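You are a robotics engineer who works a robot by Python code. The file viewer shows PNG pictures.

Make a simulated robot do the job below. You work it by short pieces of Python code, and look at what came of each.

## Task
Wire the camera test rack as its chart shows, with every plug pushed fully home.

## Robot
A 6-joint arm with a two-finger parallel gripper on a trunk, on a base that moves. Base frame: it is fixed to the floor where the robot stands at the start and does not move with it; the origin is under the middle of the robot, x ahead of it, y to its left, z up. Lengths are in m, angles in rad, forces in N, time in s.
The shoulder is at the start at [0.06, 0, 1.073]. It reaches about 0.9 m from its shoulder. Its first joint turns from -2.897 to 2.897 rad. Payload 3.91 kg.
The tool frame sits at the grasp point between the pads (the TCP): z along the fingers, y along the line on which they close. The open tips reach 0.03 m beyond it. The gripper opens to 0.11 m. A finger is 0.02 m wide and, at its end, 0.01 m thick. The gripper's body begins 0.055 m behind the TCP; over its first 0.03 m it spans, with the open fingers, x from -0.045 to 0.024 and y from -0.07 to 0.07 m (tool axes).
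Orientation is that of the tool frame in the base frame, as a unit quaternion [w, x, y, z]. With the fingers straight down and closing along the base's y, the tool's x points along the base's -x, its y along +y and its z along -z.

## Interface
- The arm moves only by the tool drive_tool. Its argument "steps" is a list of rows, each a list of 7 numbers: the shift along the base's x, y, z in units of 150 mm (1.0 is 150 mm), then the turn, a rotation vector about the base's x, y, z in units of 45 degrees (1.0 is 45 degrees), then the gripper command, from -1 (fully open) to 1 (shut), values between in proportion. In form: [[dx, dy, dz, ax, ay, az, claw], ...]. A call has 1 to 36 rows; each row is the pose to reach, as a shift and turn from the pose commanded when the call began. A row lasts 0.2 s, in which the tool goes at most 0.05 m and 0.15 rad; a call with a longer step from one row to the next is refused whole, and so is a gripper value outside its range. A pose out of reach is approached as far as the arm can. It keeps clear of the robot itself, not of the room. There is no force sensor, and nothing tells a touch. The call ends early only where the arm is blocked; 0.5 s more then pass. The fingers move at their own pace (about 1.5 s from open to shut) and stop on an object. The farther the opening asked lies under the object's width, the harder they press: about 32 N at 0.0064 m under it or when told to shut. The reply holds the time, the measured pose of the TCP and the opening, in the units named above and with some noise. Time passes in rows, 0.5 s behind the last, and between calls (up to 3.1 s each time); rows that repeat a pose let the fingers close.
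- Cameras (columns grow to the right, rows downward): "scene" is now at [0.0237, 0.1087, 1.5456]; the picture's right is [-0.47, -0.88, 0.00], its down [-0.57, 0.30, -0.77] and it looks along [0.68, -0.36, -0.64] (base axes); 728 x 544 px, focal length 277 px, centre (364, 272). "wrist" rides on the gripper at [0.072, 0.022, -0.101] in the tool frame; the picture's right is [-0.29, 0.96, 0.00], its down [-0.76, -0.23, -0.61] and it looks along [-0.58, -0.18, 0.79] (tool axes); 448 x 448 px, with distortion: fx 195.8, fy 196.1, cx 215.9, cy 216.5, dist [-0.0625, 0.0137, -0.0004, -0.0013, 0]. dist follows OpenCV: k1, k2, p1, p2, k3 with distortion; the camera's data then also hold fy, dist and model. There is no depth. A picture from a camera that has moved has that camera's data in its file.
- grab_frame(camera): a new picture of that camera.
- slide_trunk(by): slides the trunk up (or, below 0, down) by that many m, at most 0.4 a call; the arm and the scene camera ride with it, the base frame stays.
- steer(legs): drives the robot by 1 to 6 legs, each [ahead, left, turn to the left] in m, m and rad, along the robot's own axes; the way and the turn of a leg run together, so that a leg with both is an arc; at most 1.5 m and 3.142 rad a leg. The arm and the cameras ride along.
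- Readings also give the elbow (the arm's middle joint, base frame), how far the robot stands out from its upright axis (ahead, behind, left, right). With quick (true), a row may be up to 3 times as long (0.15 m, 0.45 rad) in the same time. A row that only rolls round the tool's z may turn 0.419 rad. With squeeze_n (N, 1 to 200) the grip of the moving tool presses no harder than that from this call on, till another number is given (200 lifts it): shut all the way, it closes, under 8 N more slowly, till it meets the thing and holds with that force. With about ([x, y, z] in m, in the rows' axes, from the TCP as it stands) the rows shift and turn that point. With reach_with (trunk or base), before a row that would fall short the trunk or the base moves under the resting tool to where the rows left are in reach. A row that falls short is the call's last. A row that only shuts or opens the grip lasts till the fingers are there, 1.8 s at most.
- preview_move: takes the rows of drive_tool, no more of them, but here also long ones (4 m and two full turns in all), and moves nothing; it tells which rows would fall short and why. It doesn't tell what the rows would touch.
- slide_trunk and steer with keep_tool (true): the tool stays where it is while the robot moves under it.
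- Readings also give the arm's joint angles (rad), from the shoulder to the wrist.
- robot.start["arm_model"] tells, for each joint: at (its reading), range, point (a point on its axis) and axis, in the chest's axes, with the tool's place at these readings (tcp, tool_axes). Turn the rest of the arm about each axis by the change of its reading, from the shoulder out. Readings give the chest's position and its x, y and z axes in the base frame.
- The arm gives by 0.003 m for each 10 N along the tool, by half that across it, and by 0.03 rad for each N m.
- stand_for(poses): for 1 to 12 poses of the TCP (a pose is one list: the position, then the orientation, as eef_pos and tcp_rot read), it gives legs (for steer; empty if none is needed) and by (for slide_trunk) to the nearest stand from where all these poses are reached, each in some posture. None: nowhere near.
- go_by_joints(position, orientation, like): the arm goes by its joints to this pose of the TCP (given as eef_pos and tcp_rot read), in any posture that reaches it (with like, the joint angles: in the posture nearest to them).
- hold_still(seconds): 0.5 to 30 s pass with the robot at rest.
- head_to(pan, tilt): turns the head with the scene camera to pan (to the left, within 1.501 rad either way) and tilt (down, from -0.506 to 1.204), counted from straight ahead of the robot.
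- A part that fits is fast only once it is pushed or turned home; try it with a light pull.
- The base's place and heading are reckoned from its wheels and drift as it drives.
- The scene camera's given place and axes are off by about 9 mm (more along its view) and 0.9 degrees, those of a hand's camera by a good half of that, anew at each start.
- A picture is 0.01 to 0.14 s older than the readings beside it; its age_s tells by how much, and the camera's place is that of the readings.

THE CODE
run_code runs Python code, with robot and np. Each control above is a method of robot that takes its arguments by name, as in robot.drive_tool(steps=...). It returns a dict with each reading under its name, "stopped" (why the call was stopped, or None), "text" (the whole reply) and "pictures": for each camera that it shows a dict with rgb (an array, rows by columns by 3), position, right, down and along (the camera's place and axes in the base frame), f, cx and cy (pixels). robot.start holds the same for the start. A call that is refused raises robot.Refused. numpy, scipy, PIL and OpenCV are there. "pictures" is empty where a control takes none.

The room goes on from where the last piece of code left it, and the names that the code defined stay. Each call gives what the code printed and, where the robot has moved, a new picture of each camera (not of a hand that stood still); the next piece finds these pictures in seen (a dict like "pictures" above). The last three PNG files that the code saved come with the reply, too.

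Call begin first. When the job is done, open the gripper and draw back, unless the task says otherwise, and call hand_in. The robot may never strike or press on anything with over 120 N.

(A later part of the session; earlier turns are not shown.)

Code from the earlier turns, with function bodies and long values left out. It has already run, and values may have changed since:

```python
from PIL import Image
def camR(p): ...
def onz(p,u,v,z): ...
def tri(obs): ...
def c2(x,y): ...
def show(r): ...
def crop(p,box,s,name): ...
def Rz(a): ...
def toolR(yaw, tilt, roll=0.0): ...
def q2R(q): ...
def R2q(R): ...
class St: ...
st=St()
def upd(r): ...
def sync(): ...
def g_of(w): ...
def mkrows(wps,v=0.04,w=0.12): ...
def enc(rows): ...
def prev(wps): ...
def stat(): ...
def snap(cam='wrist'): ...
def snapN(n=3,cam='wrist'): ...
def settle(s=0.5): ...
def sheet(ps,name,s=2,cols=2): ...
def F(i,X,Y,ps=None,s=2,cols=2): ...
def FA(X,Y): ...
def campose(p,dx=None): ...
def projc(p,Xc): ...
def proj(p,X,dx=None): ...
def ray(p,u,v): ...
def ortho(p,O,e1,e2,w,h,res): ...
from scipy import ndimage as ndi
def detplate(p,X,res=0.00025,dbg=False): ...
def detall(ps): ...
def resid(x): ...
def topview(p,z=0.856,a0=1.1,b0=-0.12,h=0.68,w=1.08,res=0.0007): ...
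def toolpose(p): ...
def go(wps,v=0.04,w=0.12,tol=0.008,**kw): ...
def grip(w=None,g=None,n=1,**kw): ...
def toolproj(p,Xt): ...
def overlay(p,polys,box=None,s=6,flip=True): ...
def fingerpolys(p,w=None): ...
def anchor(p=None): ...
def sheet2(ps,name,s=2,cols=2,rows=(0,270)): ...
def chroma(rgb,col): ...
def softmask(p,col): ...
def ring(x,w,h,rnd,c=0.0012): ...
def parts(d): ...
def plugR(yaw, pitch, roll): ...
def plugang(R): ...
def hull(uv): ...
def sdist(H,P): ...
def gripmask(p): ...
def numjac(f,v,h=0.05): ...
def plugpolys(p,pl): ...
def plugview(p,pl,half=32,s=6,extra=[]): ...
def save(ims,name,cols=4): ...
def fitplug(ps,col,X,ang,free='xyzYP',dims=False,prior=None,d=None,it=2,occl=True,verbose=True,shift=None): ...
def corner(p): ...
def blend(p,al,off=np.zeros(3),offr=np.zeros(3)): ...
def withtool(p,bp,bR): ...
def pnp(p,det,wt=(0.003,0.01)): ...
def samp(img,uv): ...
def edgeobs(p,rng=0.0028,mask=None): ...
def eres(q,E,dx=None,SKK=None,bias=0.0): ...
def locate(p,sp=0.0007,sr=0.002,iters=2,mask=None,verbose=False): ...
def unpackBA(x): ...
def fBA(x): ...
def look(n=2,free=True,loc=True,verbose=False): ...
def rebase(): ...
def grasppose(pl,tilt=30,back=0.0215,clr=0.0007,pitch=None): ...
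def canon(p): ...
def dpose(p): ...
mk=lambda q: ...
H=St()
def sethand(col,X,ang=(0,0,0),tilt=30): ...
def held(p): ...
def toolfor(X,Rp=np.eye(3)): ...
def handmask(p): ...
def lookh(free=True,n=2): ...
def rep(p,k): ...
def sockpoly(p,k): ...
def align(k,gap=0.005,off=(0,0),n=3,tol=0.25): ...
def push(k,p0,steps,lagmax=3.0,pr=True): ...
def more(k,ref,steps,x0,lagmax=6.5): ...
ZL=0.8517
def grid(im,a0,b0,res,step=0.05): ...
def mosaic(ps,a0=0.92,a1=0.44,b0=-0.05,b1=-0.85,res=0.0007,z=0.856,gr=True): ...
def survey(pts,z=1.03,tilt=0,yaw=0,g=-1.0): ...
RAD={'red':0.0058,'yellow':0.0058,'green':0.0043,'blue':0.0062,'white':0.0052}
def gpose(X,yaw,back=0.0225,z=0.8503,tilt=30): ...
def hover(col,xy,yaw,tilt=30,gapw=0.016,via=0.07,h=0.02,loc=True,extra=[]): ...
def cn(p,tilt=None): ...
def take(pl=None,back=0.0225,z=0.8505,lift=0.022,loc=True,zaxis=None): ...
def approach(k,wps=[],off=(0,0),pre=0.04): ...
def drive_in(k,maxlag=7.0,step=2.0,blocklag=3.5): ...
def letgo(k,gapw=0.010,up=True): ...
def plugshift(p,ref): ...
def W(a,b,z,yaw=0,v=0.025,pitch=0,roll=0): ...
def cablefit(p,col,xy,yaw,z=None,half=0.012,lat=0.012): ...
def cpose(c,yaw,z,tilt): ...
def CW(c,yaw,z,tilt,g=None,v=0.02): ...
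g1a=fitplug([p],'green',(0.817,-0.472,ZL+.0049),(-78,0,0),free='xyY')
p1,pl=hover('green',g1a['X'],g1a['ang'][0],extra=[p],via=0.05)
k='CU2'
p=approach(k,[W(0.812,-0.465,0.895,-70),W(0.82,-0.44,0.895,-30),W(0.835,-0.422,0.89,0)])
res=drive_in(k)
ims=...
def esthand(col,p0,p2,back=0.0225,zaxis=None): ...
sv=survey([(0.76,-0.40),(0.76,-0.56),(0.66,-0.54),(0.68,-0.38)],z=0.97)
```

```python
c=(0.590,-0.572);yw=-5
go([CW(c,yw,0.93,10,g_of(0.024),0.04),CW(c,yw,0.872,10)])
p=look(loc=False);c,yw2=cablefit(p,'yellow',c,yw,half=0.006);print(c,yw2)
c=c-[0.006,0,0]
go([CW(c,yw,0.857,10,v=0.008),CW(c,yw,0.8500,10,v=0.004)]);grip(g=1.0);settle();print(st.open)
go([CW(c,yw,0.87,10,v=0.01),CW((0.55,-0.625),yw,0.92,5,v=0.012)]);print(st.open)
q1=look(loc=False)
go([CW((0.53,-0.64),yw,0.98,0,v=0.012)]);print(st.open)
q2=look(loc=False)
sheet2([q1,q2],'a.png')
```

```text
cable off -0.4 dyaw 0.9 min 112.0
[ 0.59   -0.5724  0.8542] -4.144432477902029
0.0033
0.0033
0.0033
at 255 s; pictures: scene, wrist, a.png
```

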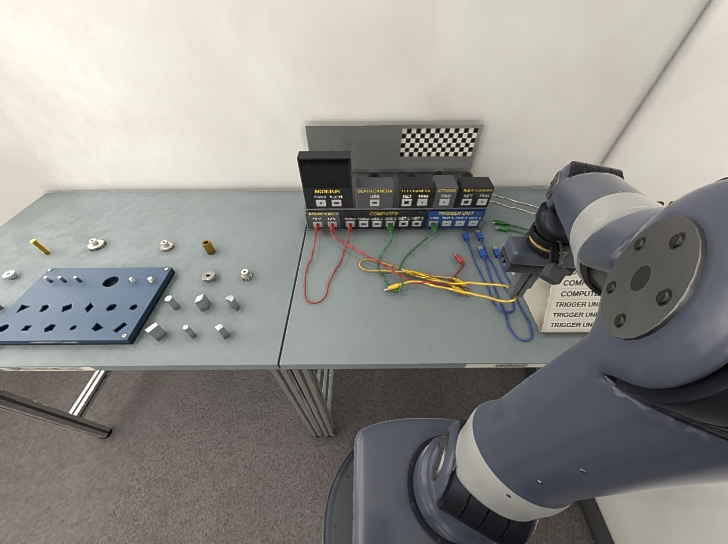

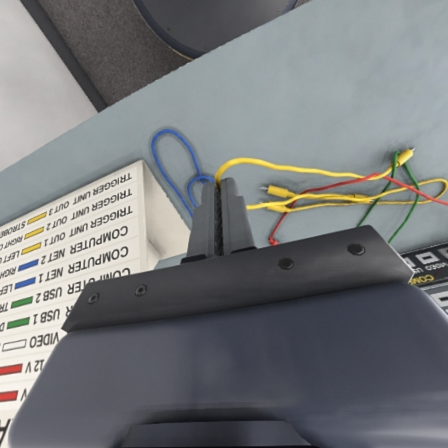

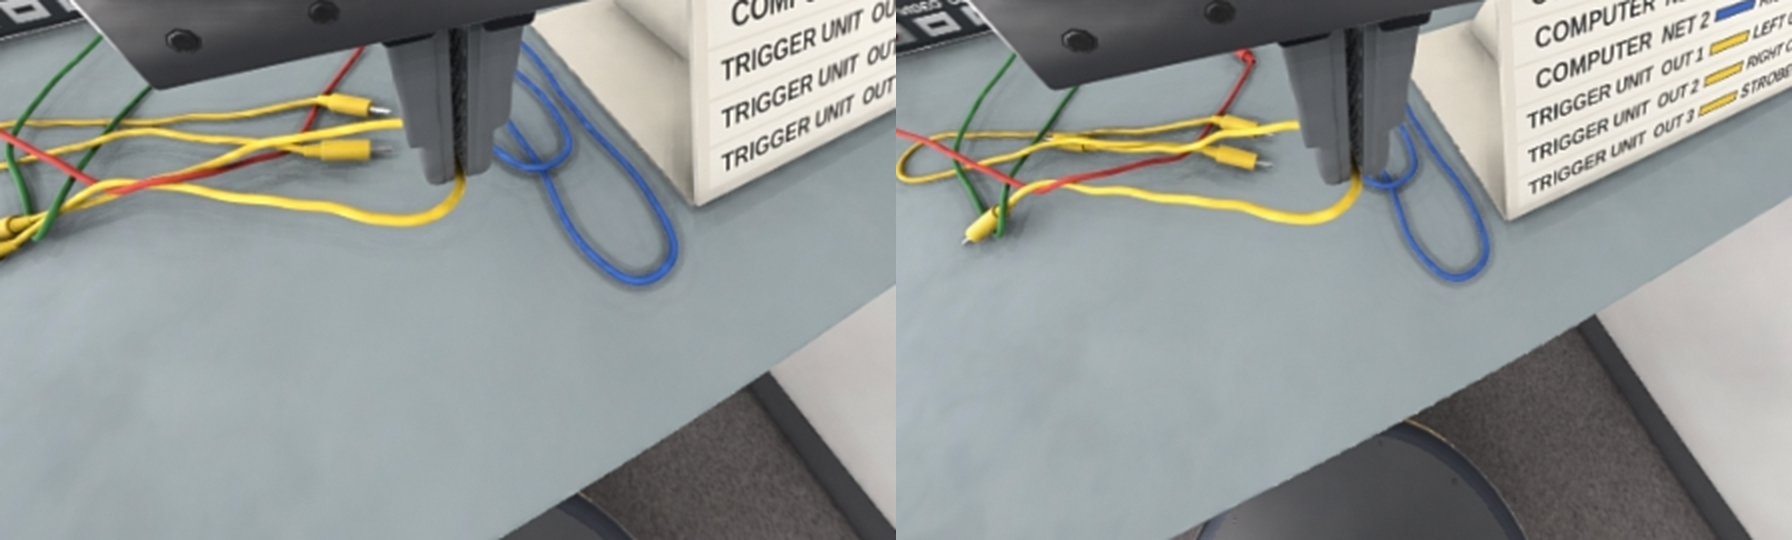

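```python
def sceneview(box=(290,190,550,360),s=3):
    p=snapN(2,'scene');im=Image.fromarray(p['rgb']).crop(box);return np.array(im.resize((im.width*s,im.height*s),Image.LANCZOS))
ims=[]
for z in (1.02,1.06):
    go([CW((0.53,-0.635),yw,z,0,v=0.008)]);q=look(loc=False);print(st.open)
    ims+=[overlay(q,[],(208,100,448,260),3),sceneview()]
save(ims,'a.png',2)
```

```text
0.0033
0.0033
at 258 s; pictures: scene, wrist, a.png
```

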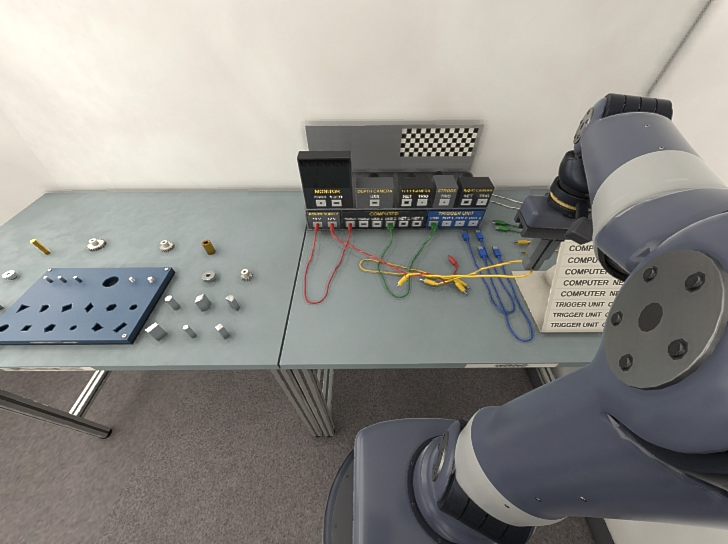

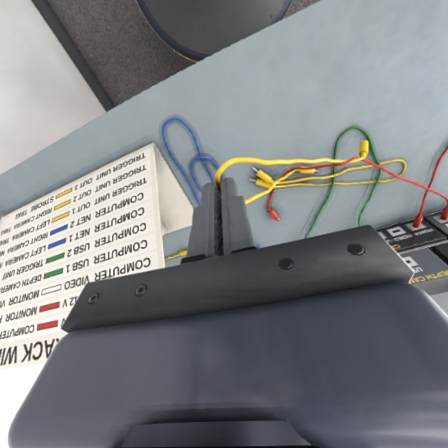

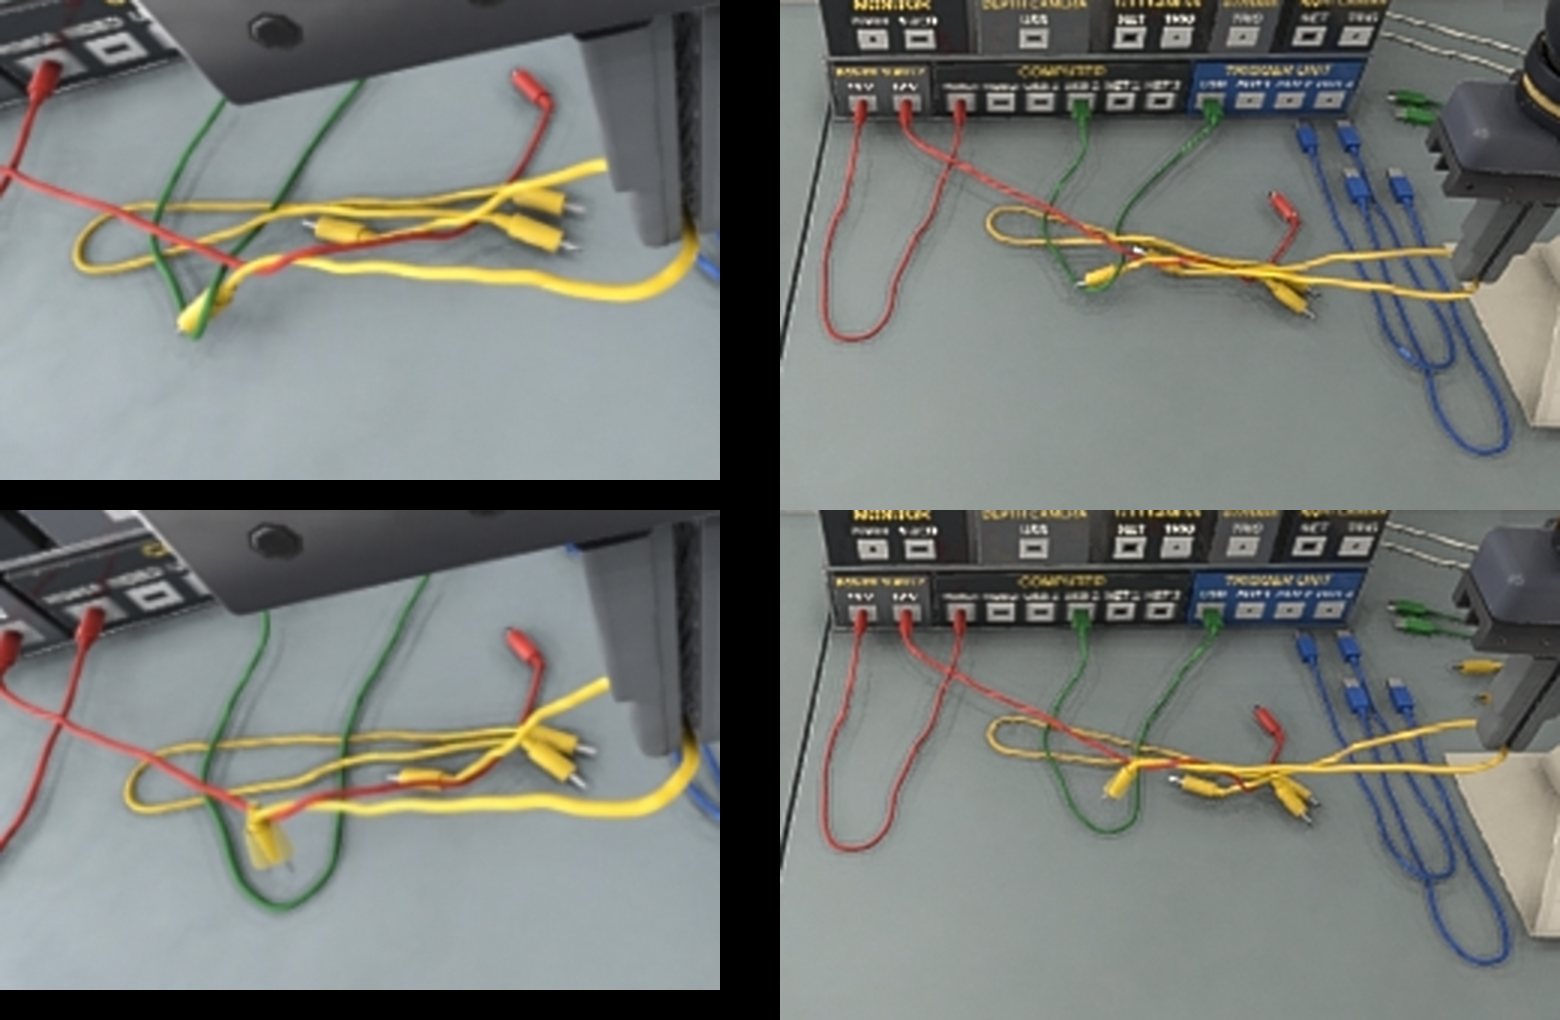

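```python
ims=[]
for z in (1.11,1.17):
    go([CW((0.53,-0.63),yw,z,0,v=0.008)]);settle(1.0);q=look(loc=False);print(st.open,st.q)
    ims+=[overlay(q,[],(208,100,448,260),3),sceneview((290,170,600,340))]
save(ims,'a.png',2)
```

```text
0.0033 [ 0.433  0.058  0.     1.401  0.003  1.679 -0.339]
0.0029 [ 0.436  0.077  0.     1.206  0.003  1.857 -0.342]
at 265 s; pictures: scene, wrist, a.png
```

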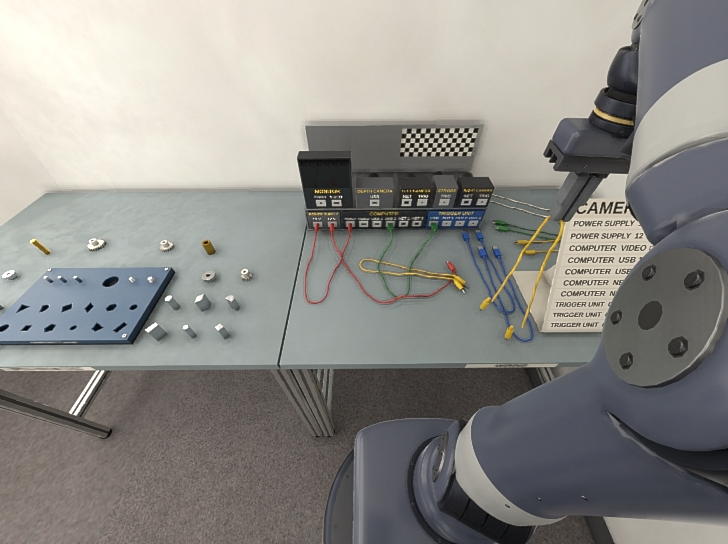

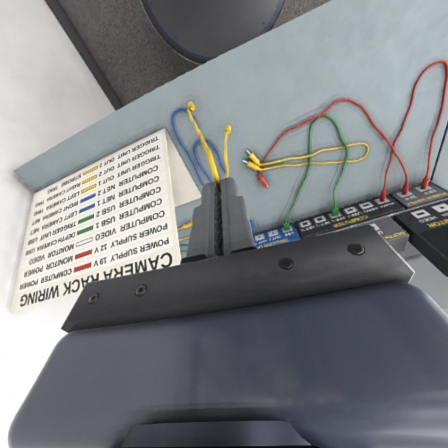

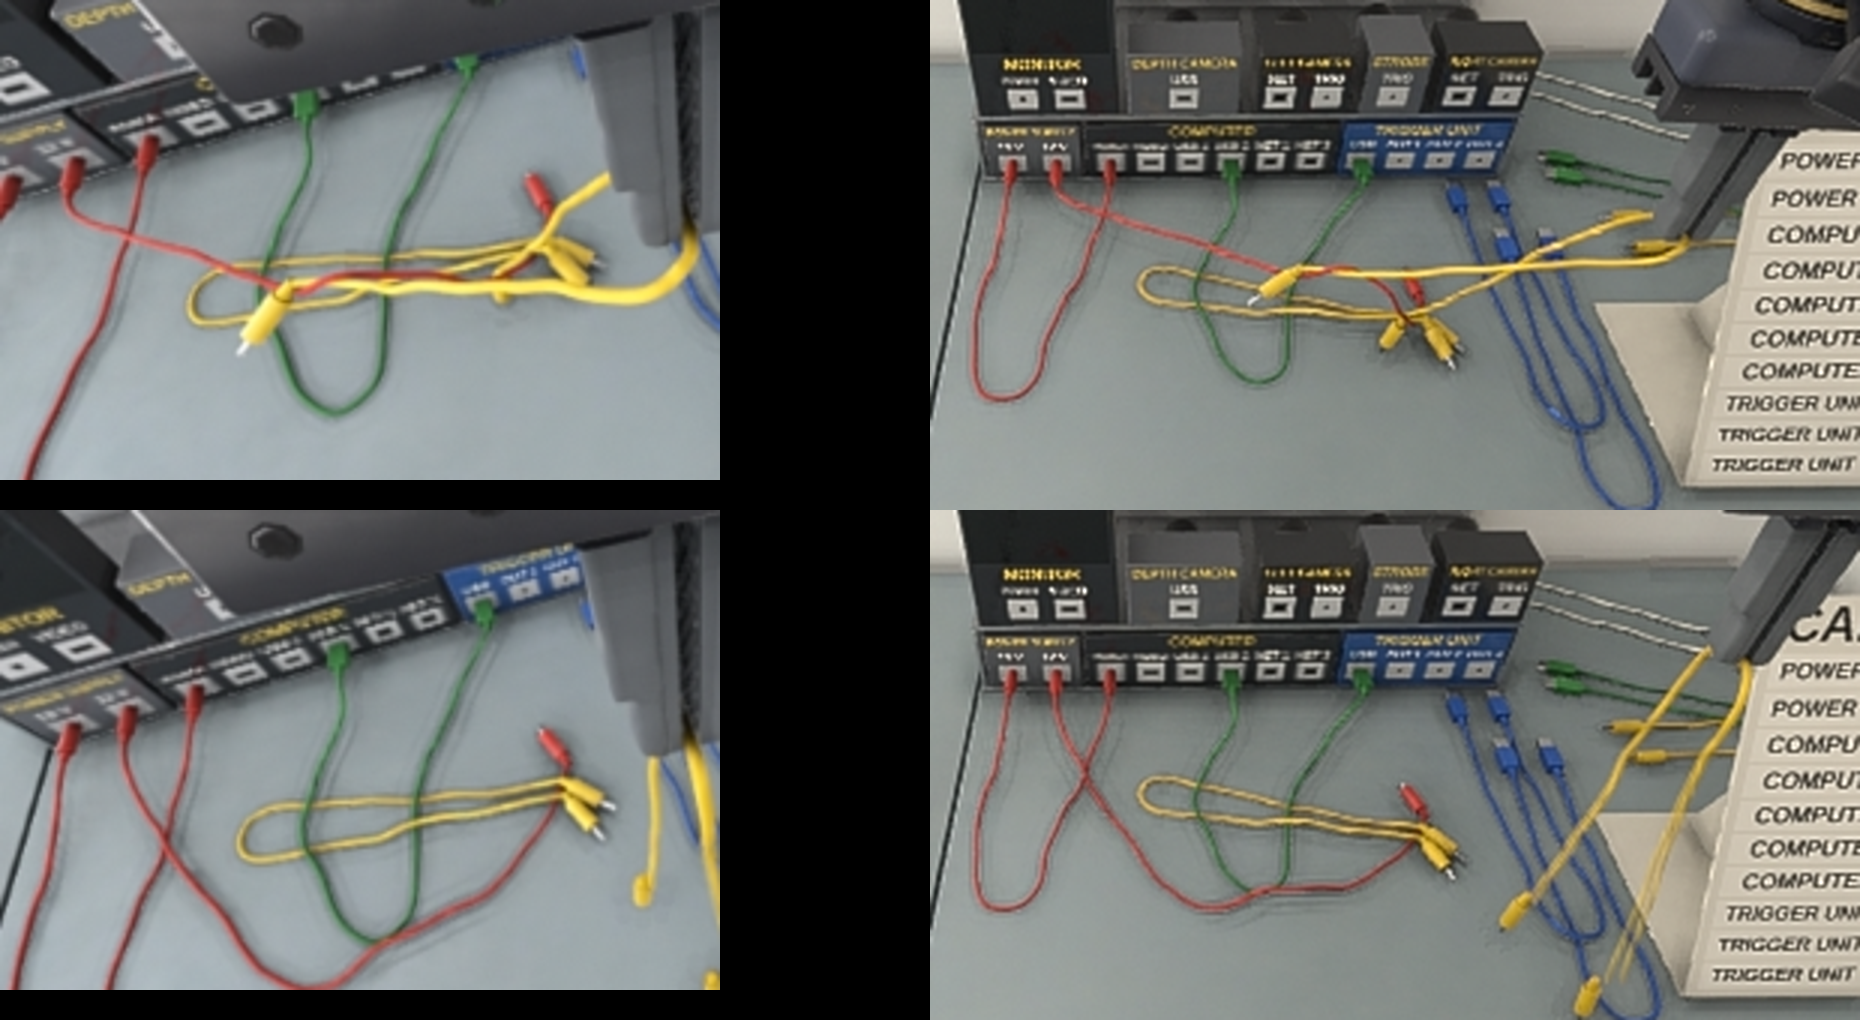

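```python
chartpic=q
go([CW((0.545,-0.585),yw,1.17,0,v=0.008)]);settle(3.0)
go([CW((0.545,-0.585),yw,1.135,0,v=0.006),CW((0.545,-0.54),yw,1.10,0,v=0.008),CW((0.54,-0.47),yw,1.04,0,v=0.01)]);a1=sceneview((290,200,600,380))
go([CW((0.535,-0.39),yw,0.96,0,v=0.012),CW((0.53,-0.32),yw,0.88,0,v=0.012),CW((0.53,-0.305),yw,0.853,5,v=0.008)]);print(st.open)
grip(0.03);go([(st.cp+[0,0,0.05],None)],v=0.015)
sv=survey([(0.62,-0.36),(0.62,-0.54),(0.76,-0.54),(0.76,-0.34)],z=1.0)
Image.fromarray(mosaic(sv,b0=-0.12,b1=-0.76,a1=0.44,res=0.00055)).save('a.png')
```

```text
0.0031
few edges
few edges
at 291 s; pictures: scene, wrist, a.png
```

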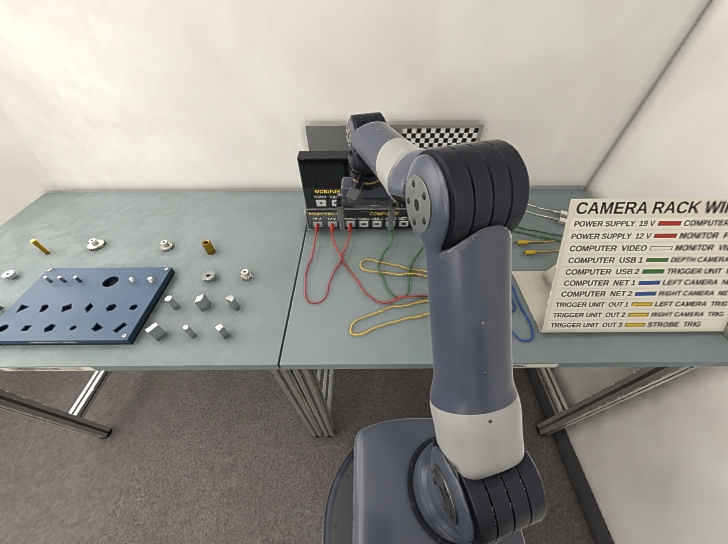

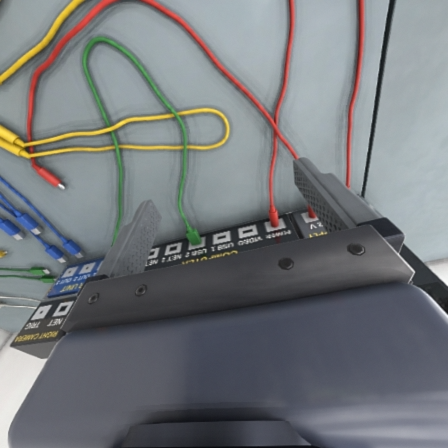

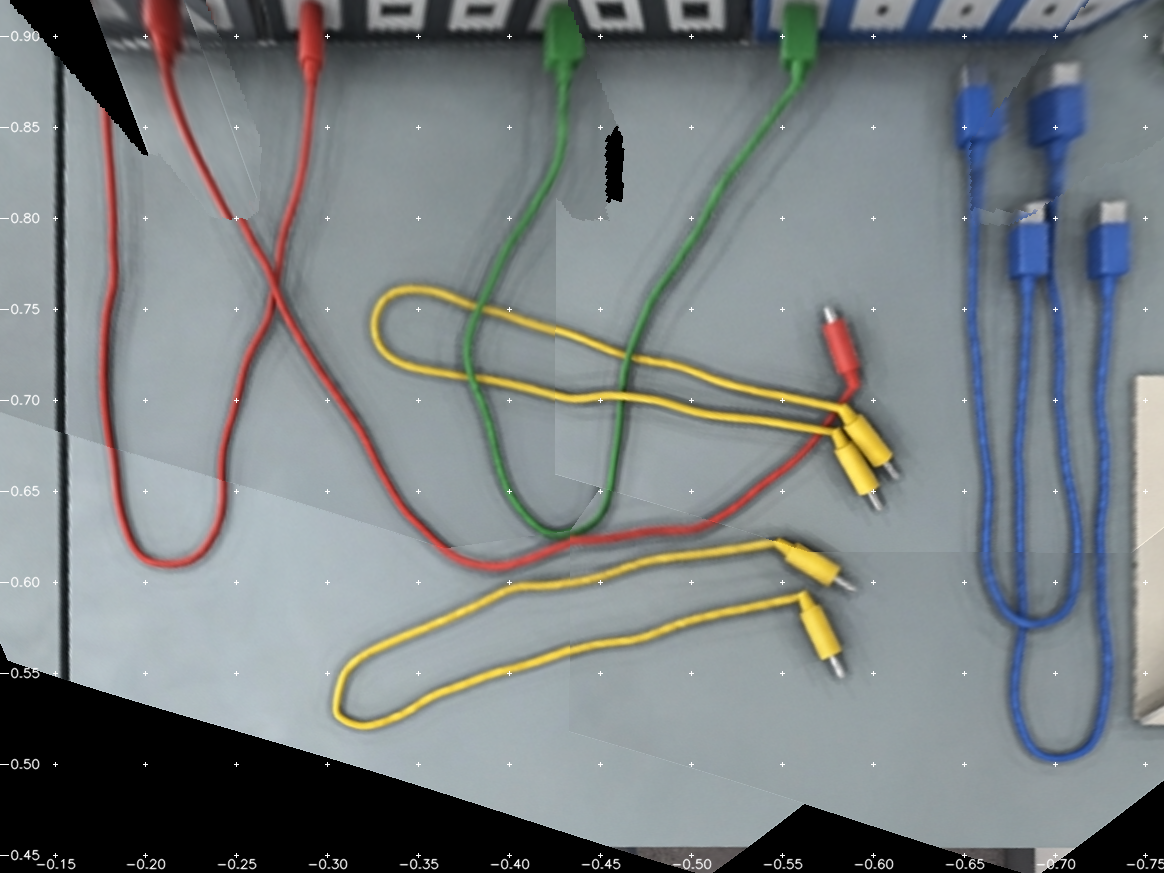

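```python
def pinch(col,c,yw,tilt=15,w=0.024,back=0.004,half=0.006,z=0.8500,loc=True,zc=None):
    go([CW(c,yw,0.93,tilt,g_of(w),0.04),CW(c,yw,0.875,tilt)])
    p=look(loc=loc);c,yw2=cablefit(p,col,c,yw,half=half,z=zc)
    im=overlay(p,[(proj(p,c),(255,255,255))],(150,100,290,220),3)
    c=c-Rz(np.radians(yw))[:,0]*back
    go([CW(c,yw,0.857,tilt,v=0.008),CW(c,yw,z,tilt,v=0.004)]);grip(g=1.0);settle();print('pinch',c,st.open)
    return c,im
c,im=pinch('yellow',(0.742,-0.3255),0)
go([CW(c,0,0.875,15,v=0.008),CW(c+[0.012,0.085,0],0,0.885,15,v=0.008)]);print(st.open)
save([im,sceneview()],'a.png')
```

```text
cable off -1.1 dyaw 1.0 min 118.0
pinch [ 0.738  -0.3266  0.8542] 0.0031
0.0031
at 299 s; pictures: scene, wrist, a.png
```

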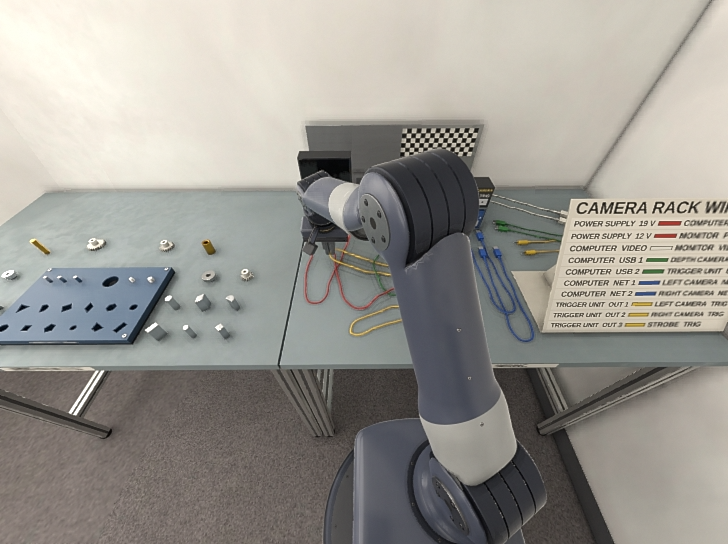

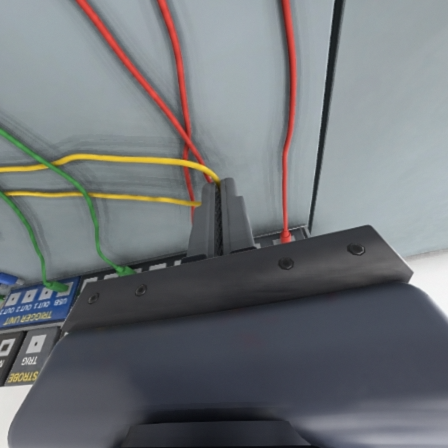

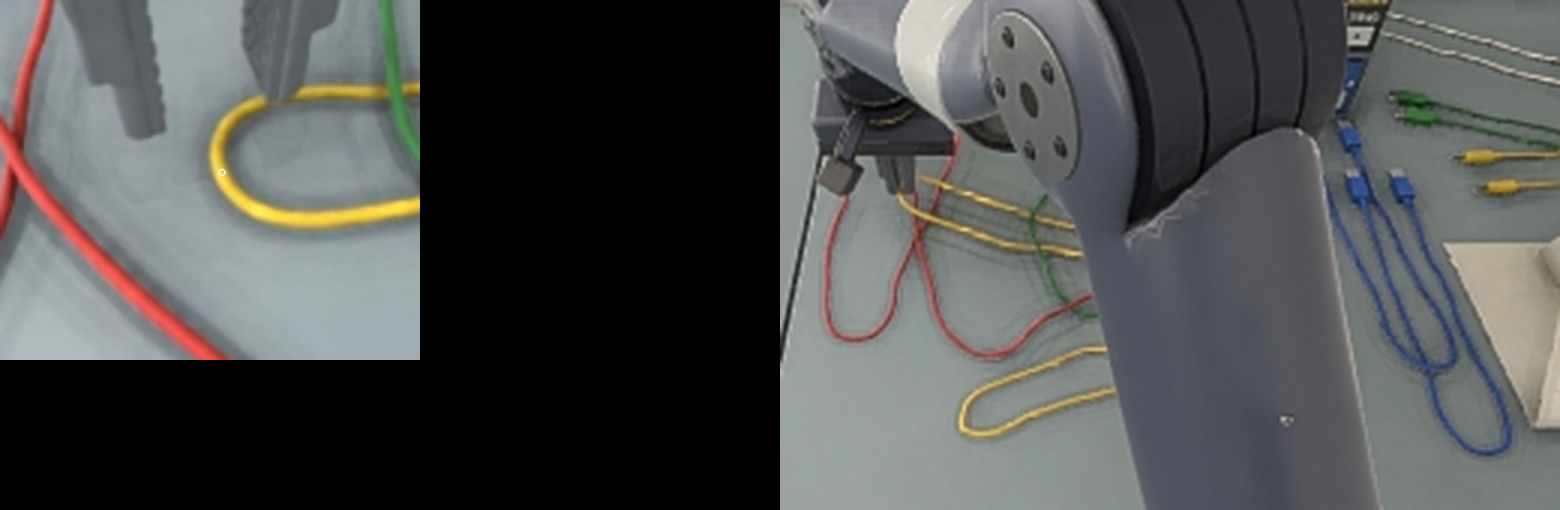

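```python
go([CW(c+[0.012,0.087,0],0,0.868,15,v=0.008)]);grip(0.025);go([(st.cp+[0,0,0.05],None)],v=0.015)
sv=survey([(0.73,-0.40),(0.73,-0.54)],z=0.98)
Image.fromarray(mosaic(sv,b0=-0.2,b1=-0.7,a0=0.85,a1=0.55,res=0.00045)).save('a.png')
```

```text
at 306 s; pictures: scene, wrist, a.png
```

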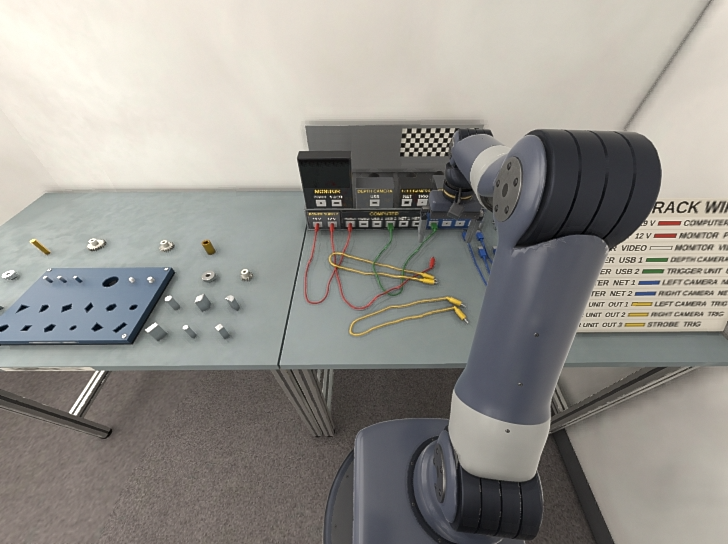

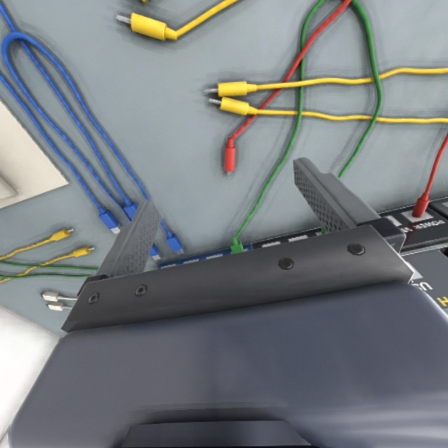

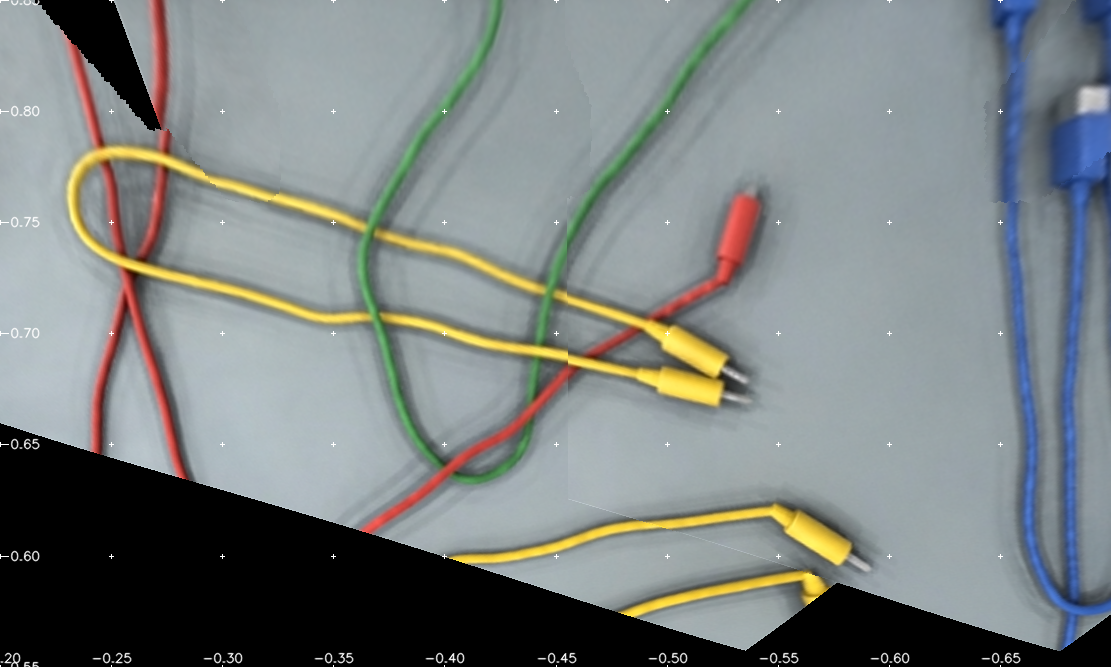

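```python
def cable3d(ps,col,X,yaw,half=0.006,lat=0.012,zr=(0.853,0.89)):
    # height and lateral place at which all views agree on a cord
    u=Rz(np.radians(yaw))[:,0];n=Rz(np.radians(yaw))[:,1]
    ss=np.linspace(-half,half,5);ts=np.linspace(-lat,lat,49);zs=np.arange(zr[0],zr[1],0.0005)
    P=np.array([X[0],X[1],0])+ss[:,None,None,None]*u+ts[None,:,None,None]*n+zs[None,None,:,None]*np.array([0,0,1])
    sc=np.ones((len(ts),len(zs)))
    for p in ps:
        uv=proj(p,P).reshape(len(ss),-1,2);m=samp(ndi.gaussian_filter(softmask(p,col),1.2).astype(np.float32),uv).reshape(len(ss),len(ts),len(zs)).mean(0);sc*=m
    i,j=np.unravel_index(np.argmax(sc),sc.shape);c=np.array([X[0],X[1],0])+ts[i]*n+[0,0,zs[j]];print('cord',c,'score',sc.max().round(2));return c
go([((0.76,-0.30,0.93),toolR(15,10),g_of(0.09))]);q1=look()
go([((0.76,-0.20,0.93),toolR(-10,10))]);q2=look()
c=cable3d([q1,q2],'yellow',(0.76,-0.24),0,lat=0.02)
c_r=cable3d([q1,q2],'red',(0.76,-0.252),5,lat=0.01)
save([overlay(q,[(proj(q,c),(255,255,255)),(proj(q,c_r),(0,255,255))],(100,60,340,220),3) for q in(q1,q2)],'a.png')
```

```text
cord [ 0.76   -0.2408  0.868 ] score 0.58
cord [ 0.7601 -0.2532  0.863 ] score 0.77
at 310 s; pictures: scene, wrist, a.png
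```

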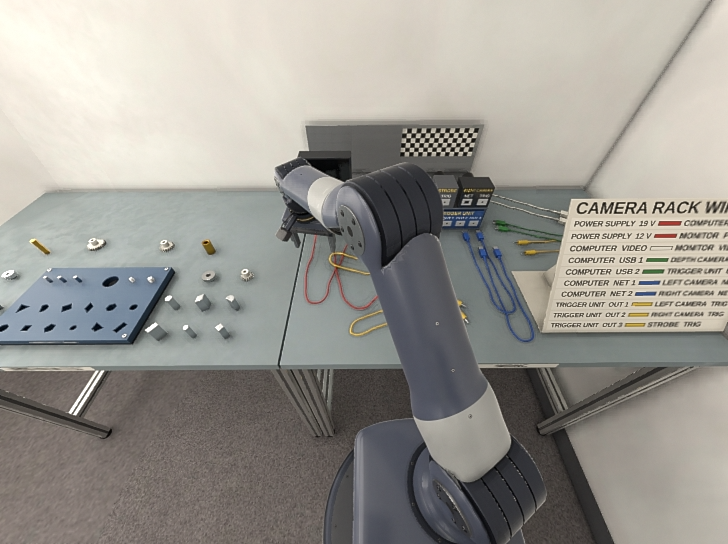

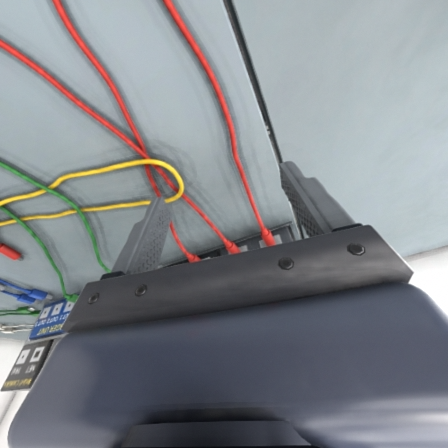

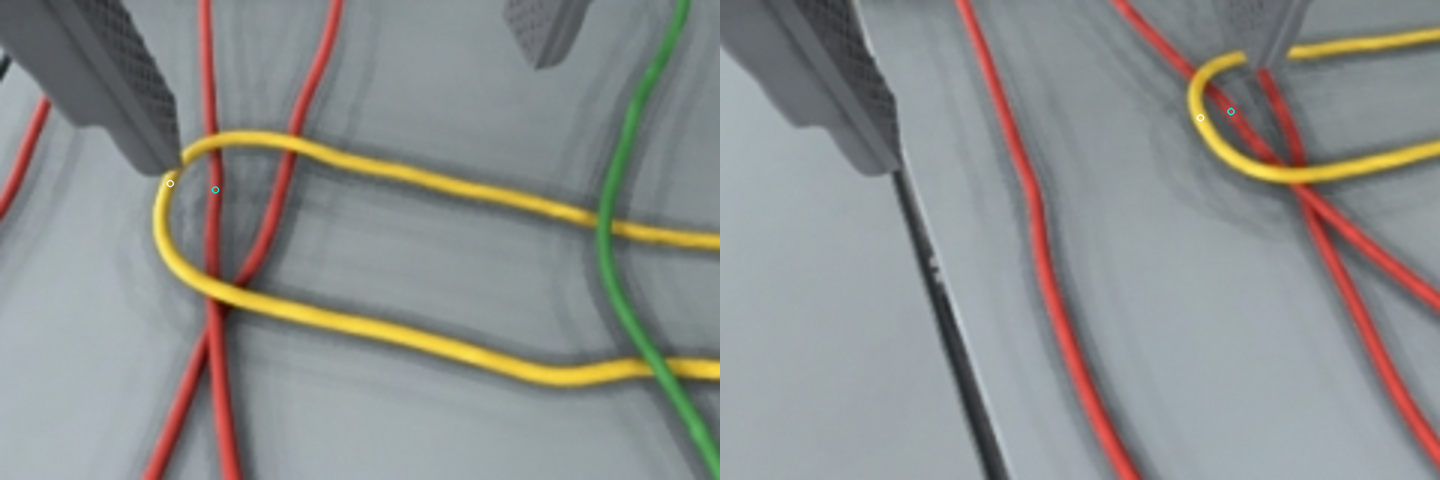

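```python
c=np.array([0.746,-0.2375])
go([CW(c,0,0.91,10,g_of(0.016),0.03)]);grip(0.016);go([CW(c,0,0.875,10,v=0.01),CW(c,0,0.8615,10,v=0.005)]);grip(g=1.0);settle();print(st.open)
ims=[]
for cc,z,tl in (((0.735,-0.22),0.93,10),((0.71,-0.22),1.02,10),((0.68,-0.24),1.10,15)):
    go([CW(cc,0,z,tl,v=0.008)]);q=look(loc=False);print(st.open,st.q)
    ims+=[overlay(q,[],(0,60,260,260),2)]
save(ims,'a.png',3)
```

```text
0.0029
0.0028 [-0.531  0.71   0.     1.082 -0.089  1.197  0.557]
0.0028 [-0.553  0.593  0.     0.998 -0.087  1.4    0.562]
0.0028 [-0.574  0.429  0.     1.009 -0.136  1.48   0.571]
at 322 s; pictures: scene, wrist, a.png
```

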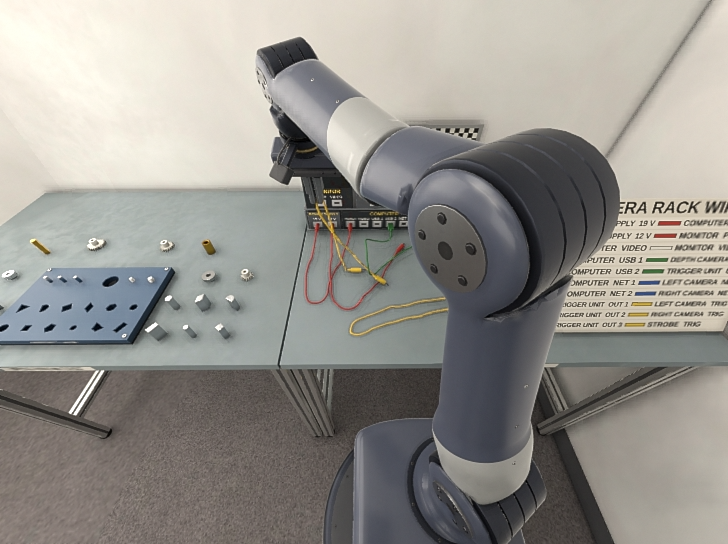

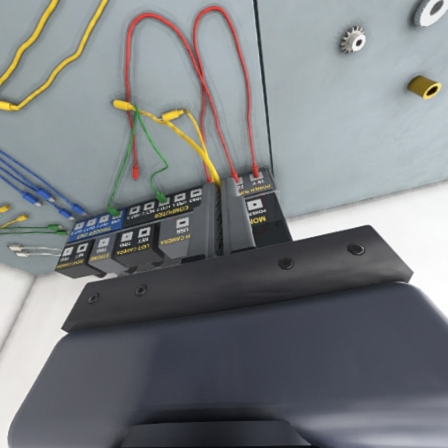

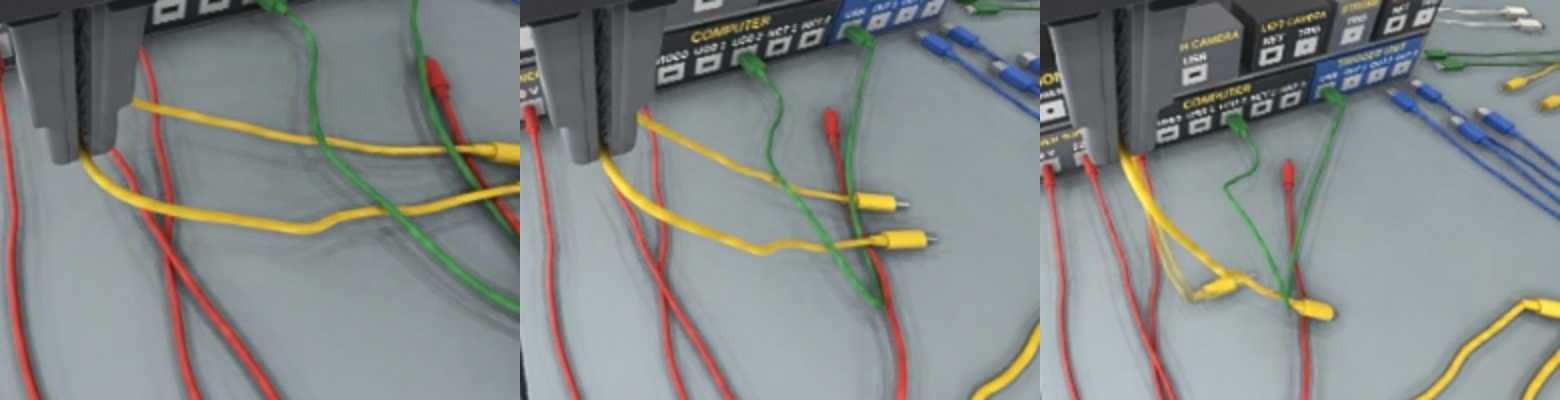

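```python
ims=[]
for cc,z,tl in (((0.65,-0.23),1.15,15),((0.62,-0.23),1.20,15)):
    go([CW(cc,0,z,tl,v=0.008)]);settle(1.0);q=look(loc=False);print(st.open,st.q)
    ims+=[overlay(q,[],(60,20,300,240),3)]
save(ims,'a.png',3)
```

```text
0.0031 [-0.63   0.391  0.     0.909 -0.148  1.627  0.606]
0.0031 [-0.67   0.358  0.     0.805 -0.159  1.77   0.623]
at 331 s; pictures: scene, wrist, a.png
```

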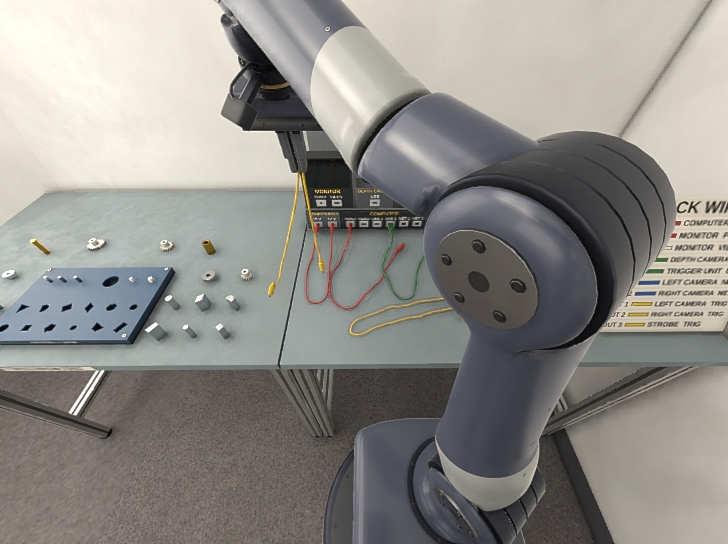

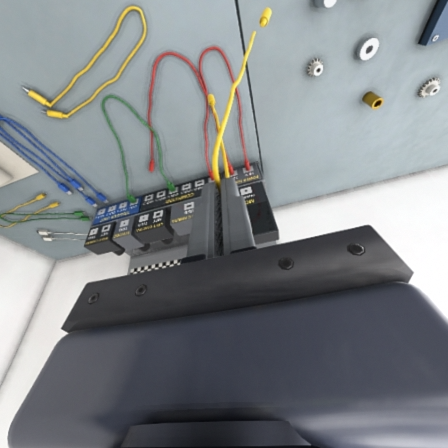

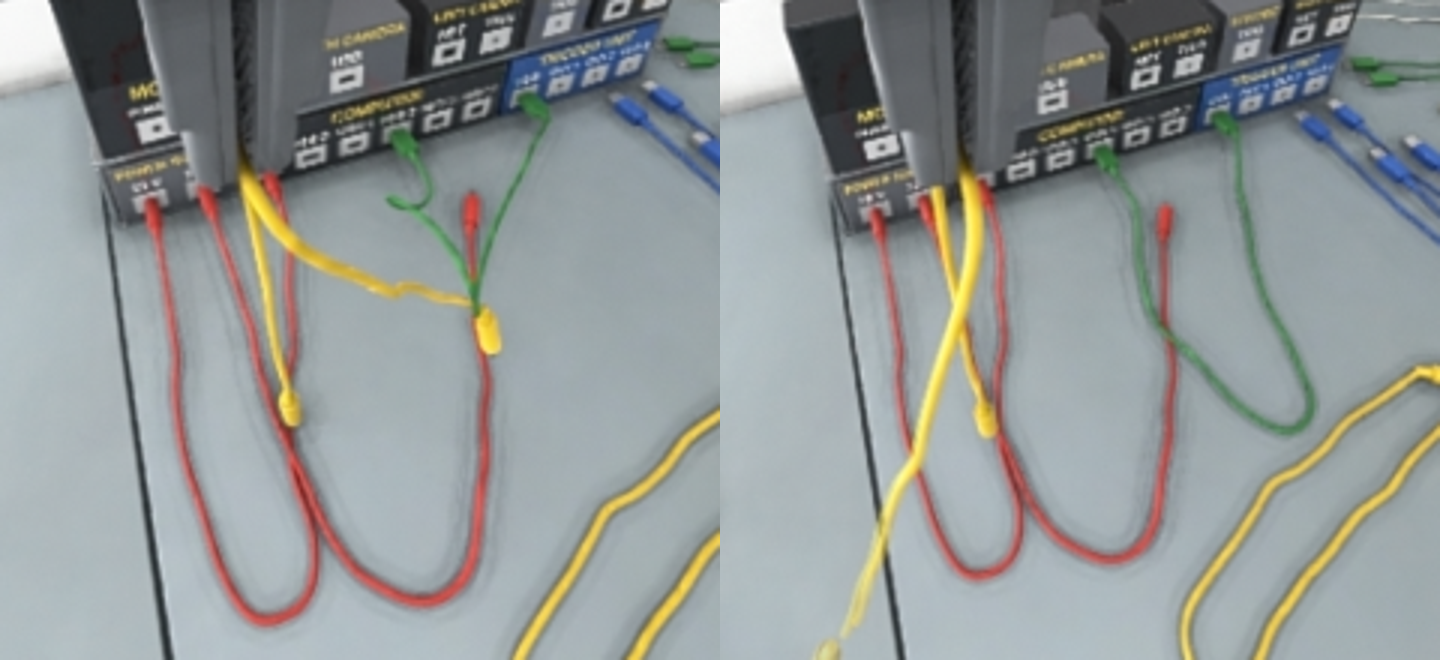

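```python
go([CW((0.58,-0.40),0,1.21,10,v=0.012),CW((0.53,-0.56),0,1.21,5,v=0.01)]);settle(6.0);q=look(loc=False);s_=snapN(2,'scene');print(st.q)
def blobs(p,col,minw=3):
    m=ndi.binary_opening(softmask(p,col)*(chroma(p['rgb'],col)>50)>0.5,np.ones((minw,minw)));l,n=ndi.label(m)
    return [(np.array(ndi.center_of_mass(l==i))[::-1].round(1),int((l==i).sum())) for i in range(1,n+1)]
print(blobs(q,'yellow',4));print(blobs(s_,'yellow',4))
```

```text
[ 0.237 -0.009  0.     1.162  0.024  1.902 -0.22 ]
[(array([208. ,  89.7]), 54), (array([213.4, 137.9]), 587), (array([222.5, 150. ]), 20), (array([223.5, 158. ]), 20), (array([224.9, 170. ]), 61), (array([157.5, 208. ]), 26)]
[(array([562. ,  73.9]), 44), (array([575. ,  79.5]), 48), (array([524.9, 206.6]), 74), (array([504.5, 206.5]), 16), (array([497. , 222.5]), 26), (array([ 36.8, 243.4]), 39), (array([522.5, 241.5]), 32), (array([208.5, 247.1]), 54), (array([530. , 251.5]), 36), (array([458.8, 298. ]), 135), (array([641. , 303.5]), 68), (array([459.4, 312.7]), 63), (array([471.3, 316.4]), 70), (array([641.5, 313.5]), 32)]
at 348 s; pictures: scene, wrist
```

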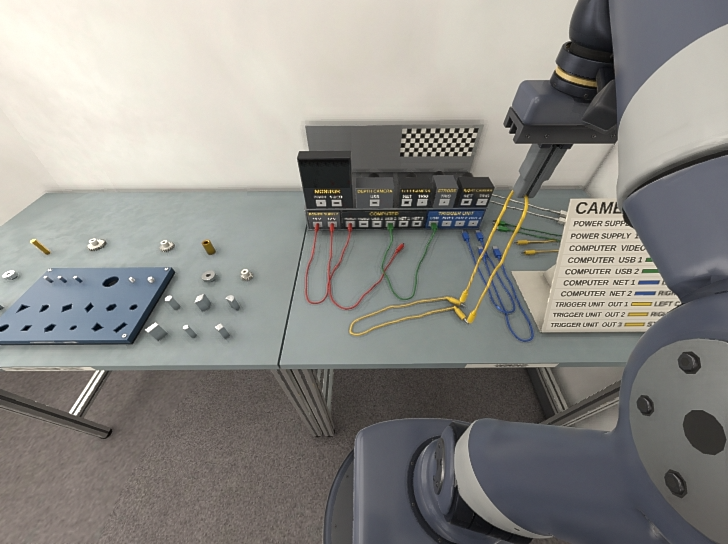

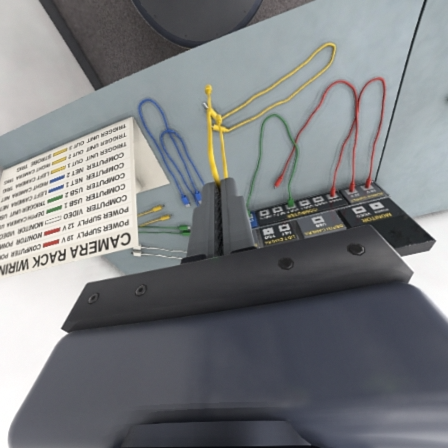

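```python
print(tri([(q,208,89.7),(s_,471.3,316.4)]),tri([(q,211,113),(s_,464,296)]))
save([overlay(q,[],(170,70,260,190),6),overlay(s_,[],(430,240,520,360),6)],'a.png')
# chart geometry from this view and the scene view
print('chart TL',tri([(q,139,246),(s_,570,199)]),'BL',tri([(q,134,116),(s_,541,332)]))
```

```text
(array([ 0.5116, -0.5605,  0.9479]), [np.float64(0.000783387810452351), np.float64(0.0007833878104523507)]) (array([ 0.5522, -0.5606,  0.9552]), [np.float64(0.00879399835550809), np.float64(0.008793998355508181)])
chart TL (array([ 0.663 , -0.7364,  1.1253]), [np.float64(6.624656518341208e-05), np.float64(6.624656518355045e-05)]) BL (array([ 0.5179, -0.7368,  0.8752]), [np.float64(0.002284242699095603), np.float64(0.0022842426990956678)])
at 348 s; pictures: a.png
```

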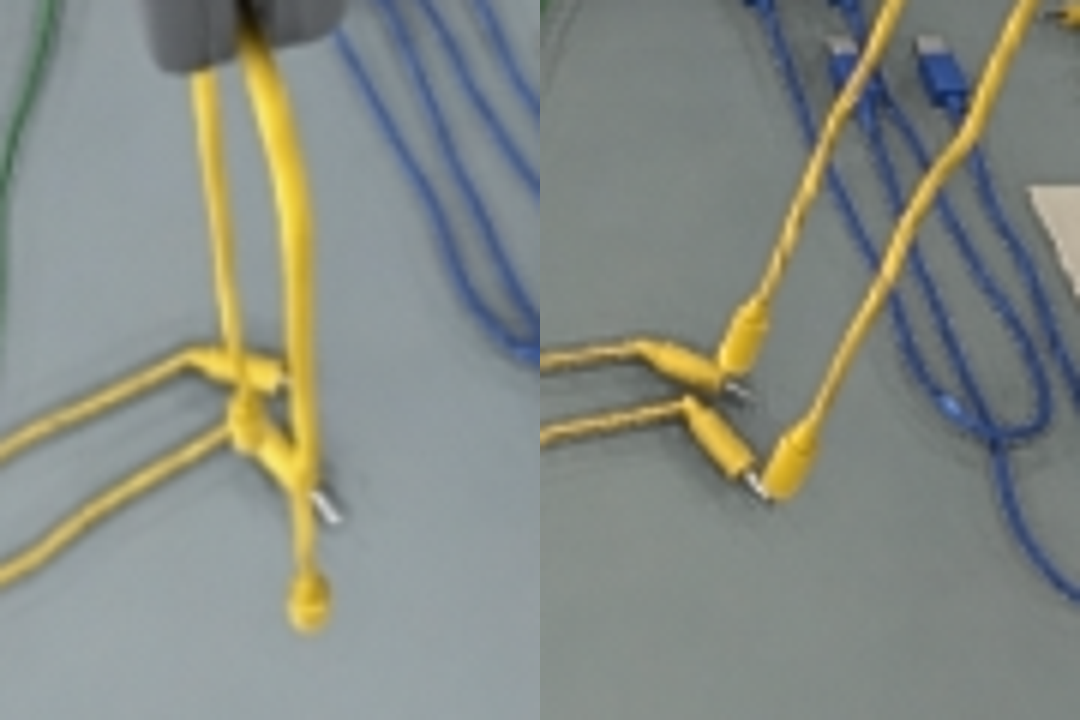

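```python
go([CW((0.508,-0.515),0,1.17,3,v=0.006)]);settle(3.0)
go([CW((0.508,-0.515),0,1.142,3,v=0.005),CW((0.508,-0.48),0,1.13,3,v=0.006),CW((0.508,-0.43),0,1.095,3,v=0.008),CW((0.51,-0.36),0,1.03,3,v=0.01),CW((0.513,-0.29),0,0.96,3,v=0.01),CW((0.516,-0.225),0,0.885,5,v=0.01),CW((0.518,-0.21),0,0.853,5,v=0.008)]);print(st.open)
grip(0.03);go([(st.cp+[0,0,0.05],None)],v=0.015)
sv=survey([(0.58,-0.30),(0.58,-0.50),(0.78,-0.50),(0.78,-0.30)],z=1.0)
Image.fromarray(mosaic(sv,b0=-0.12,b1=-0.76,a1=0.44,res=0.00055)).save('a.png')
```

```text
0.003
few edges
few edges
at 374 s; pictures: scene, wrist, a.png
```

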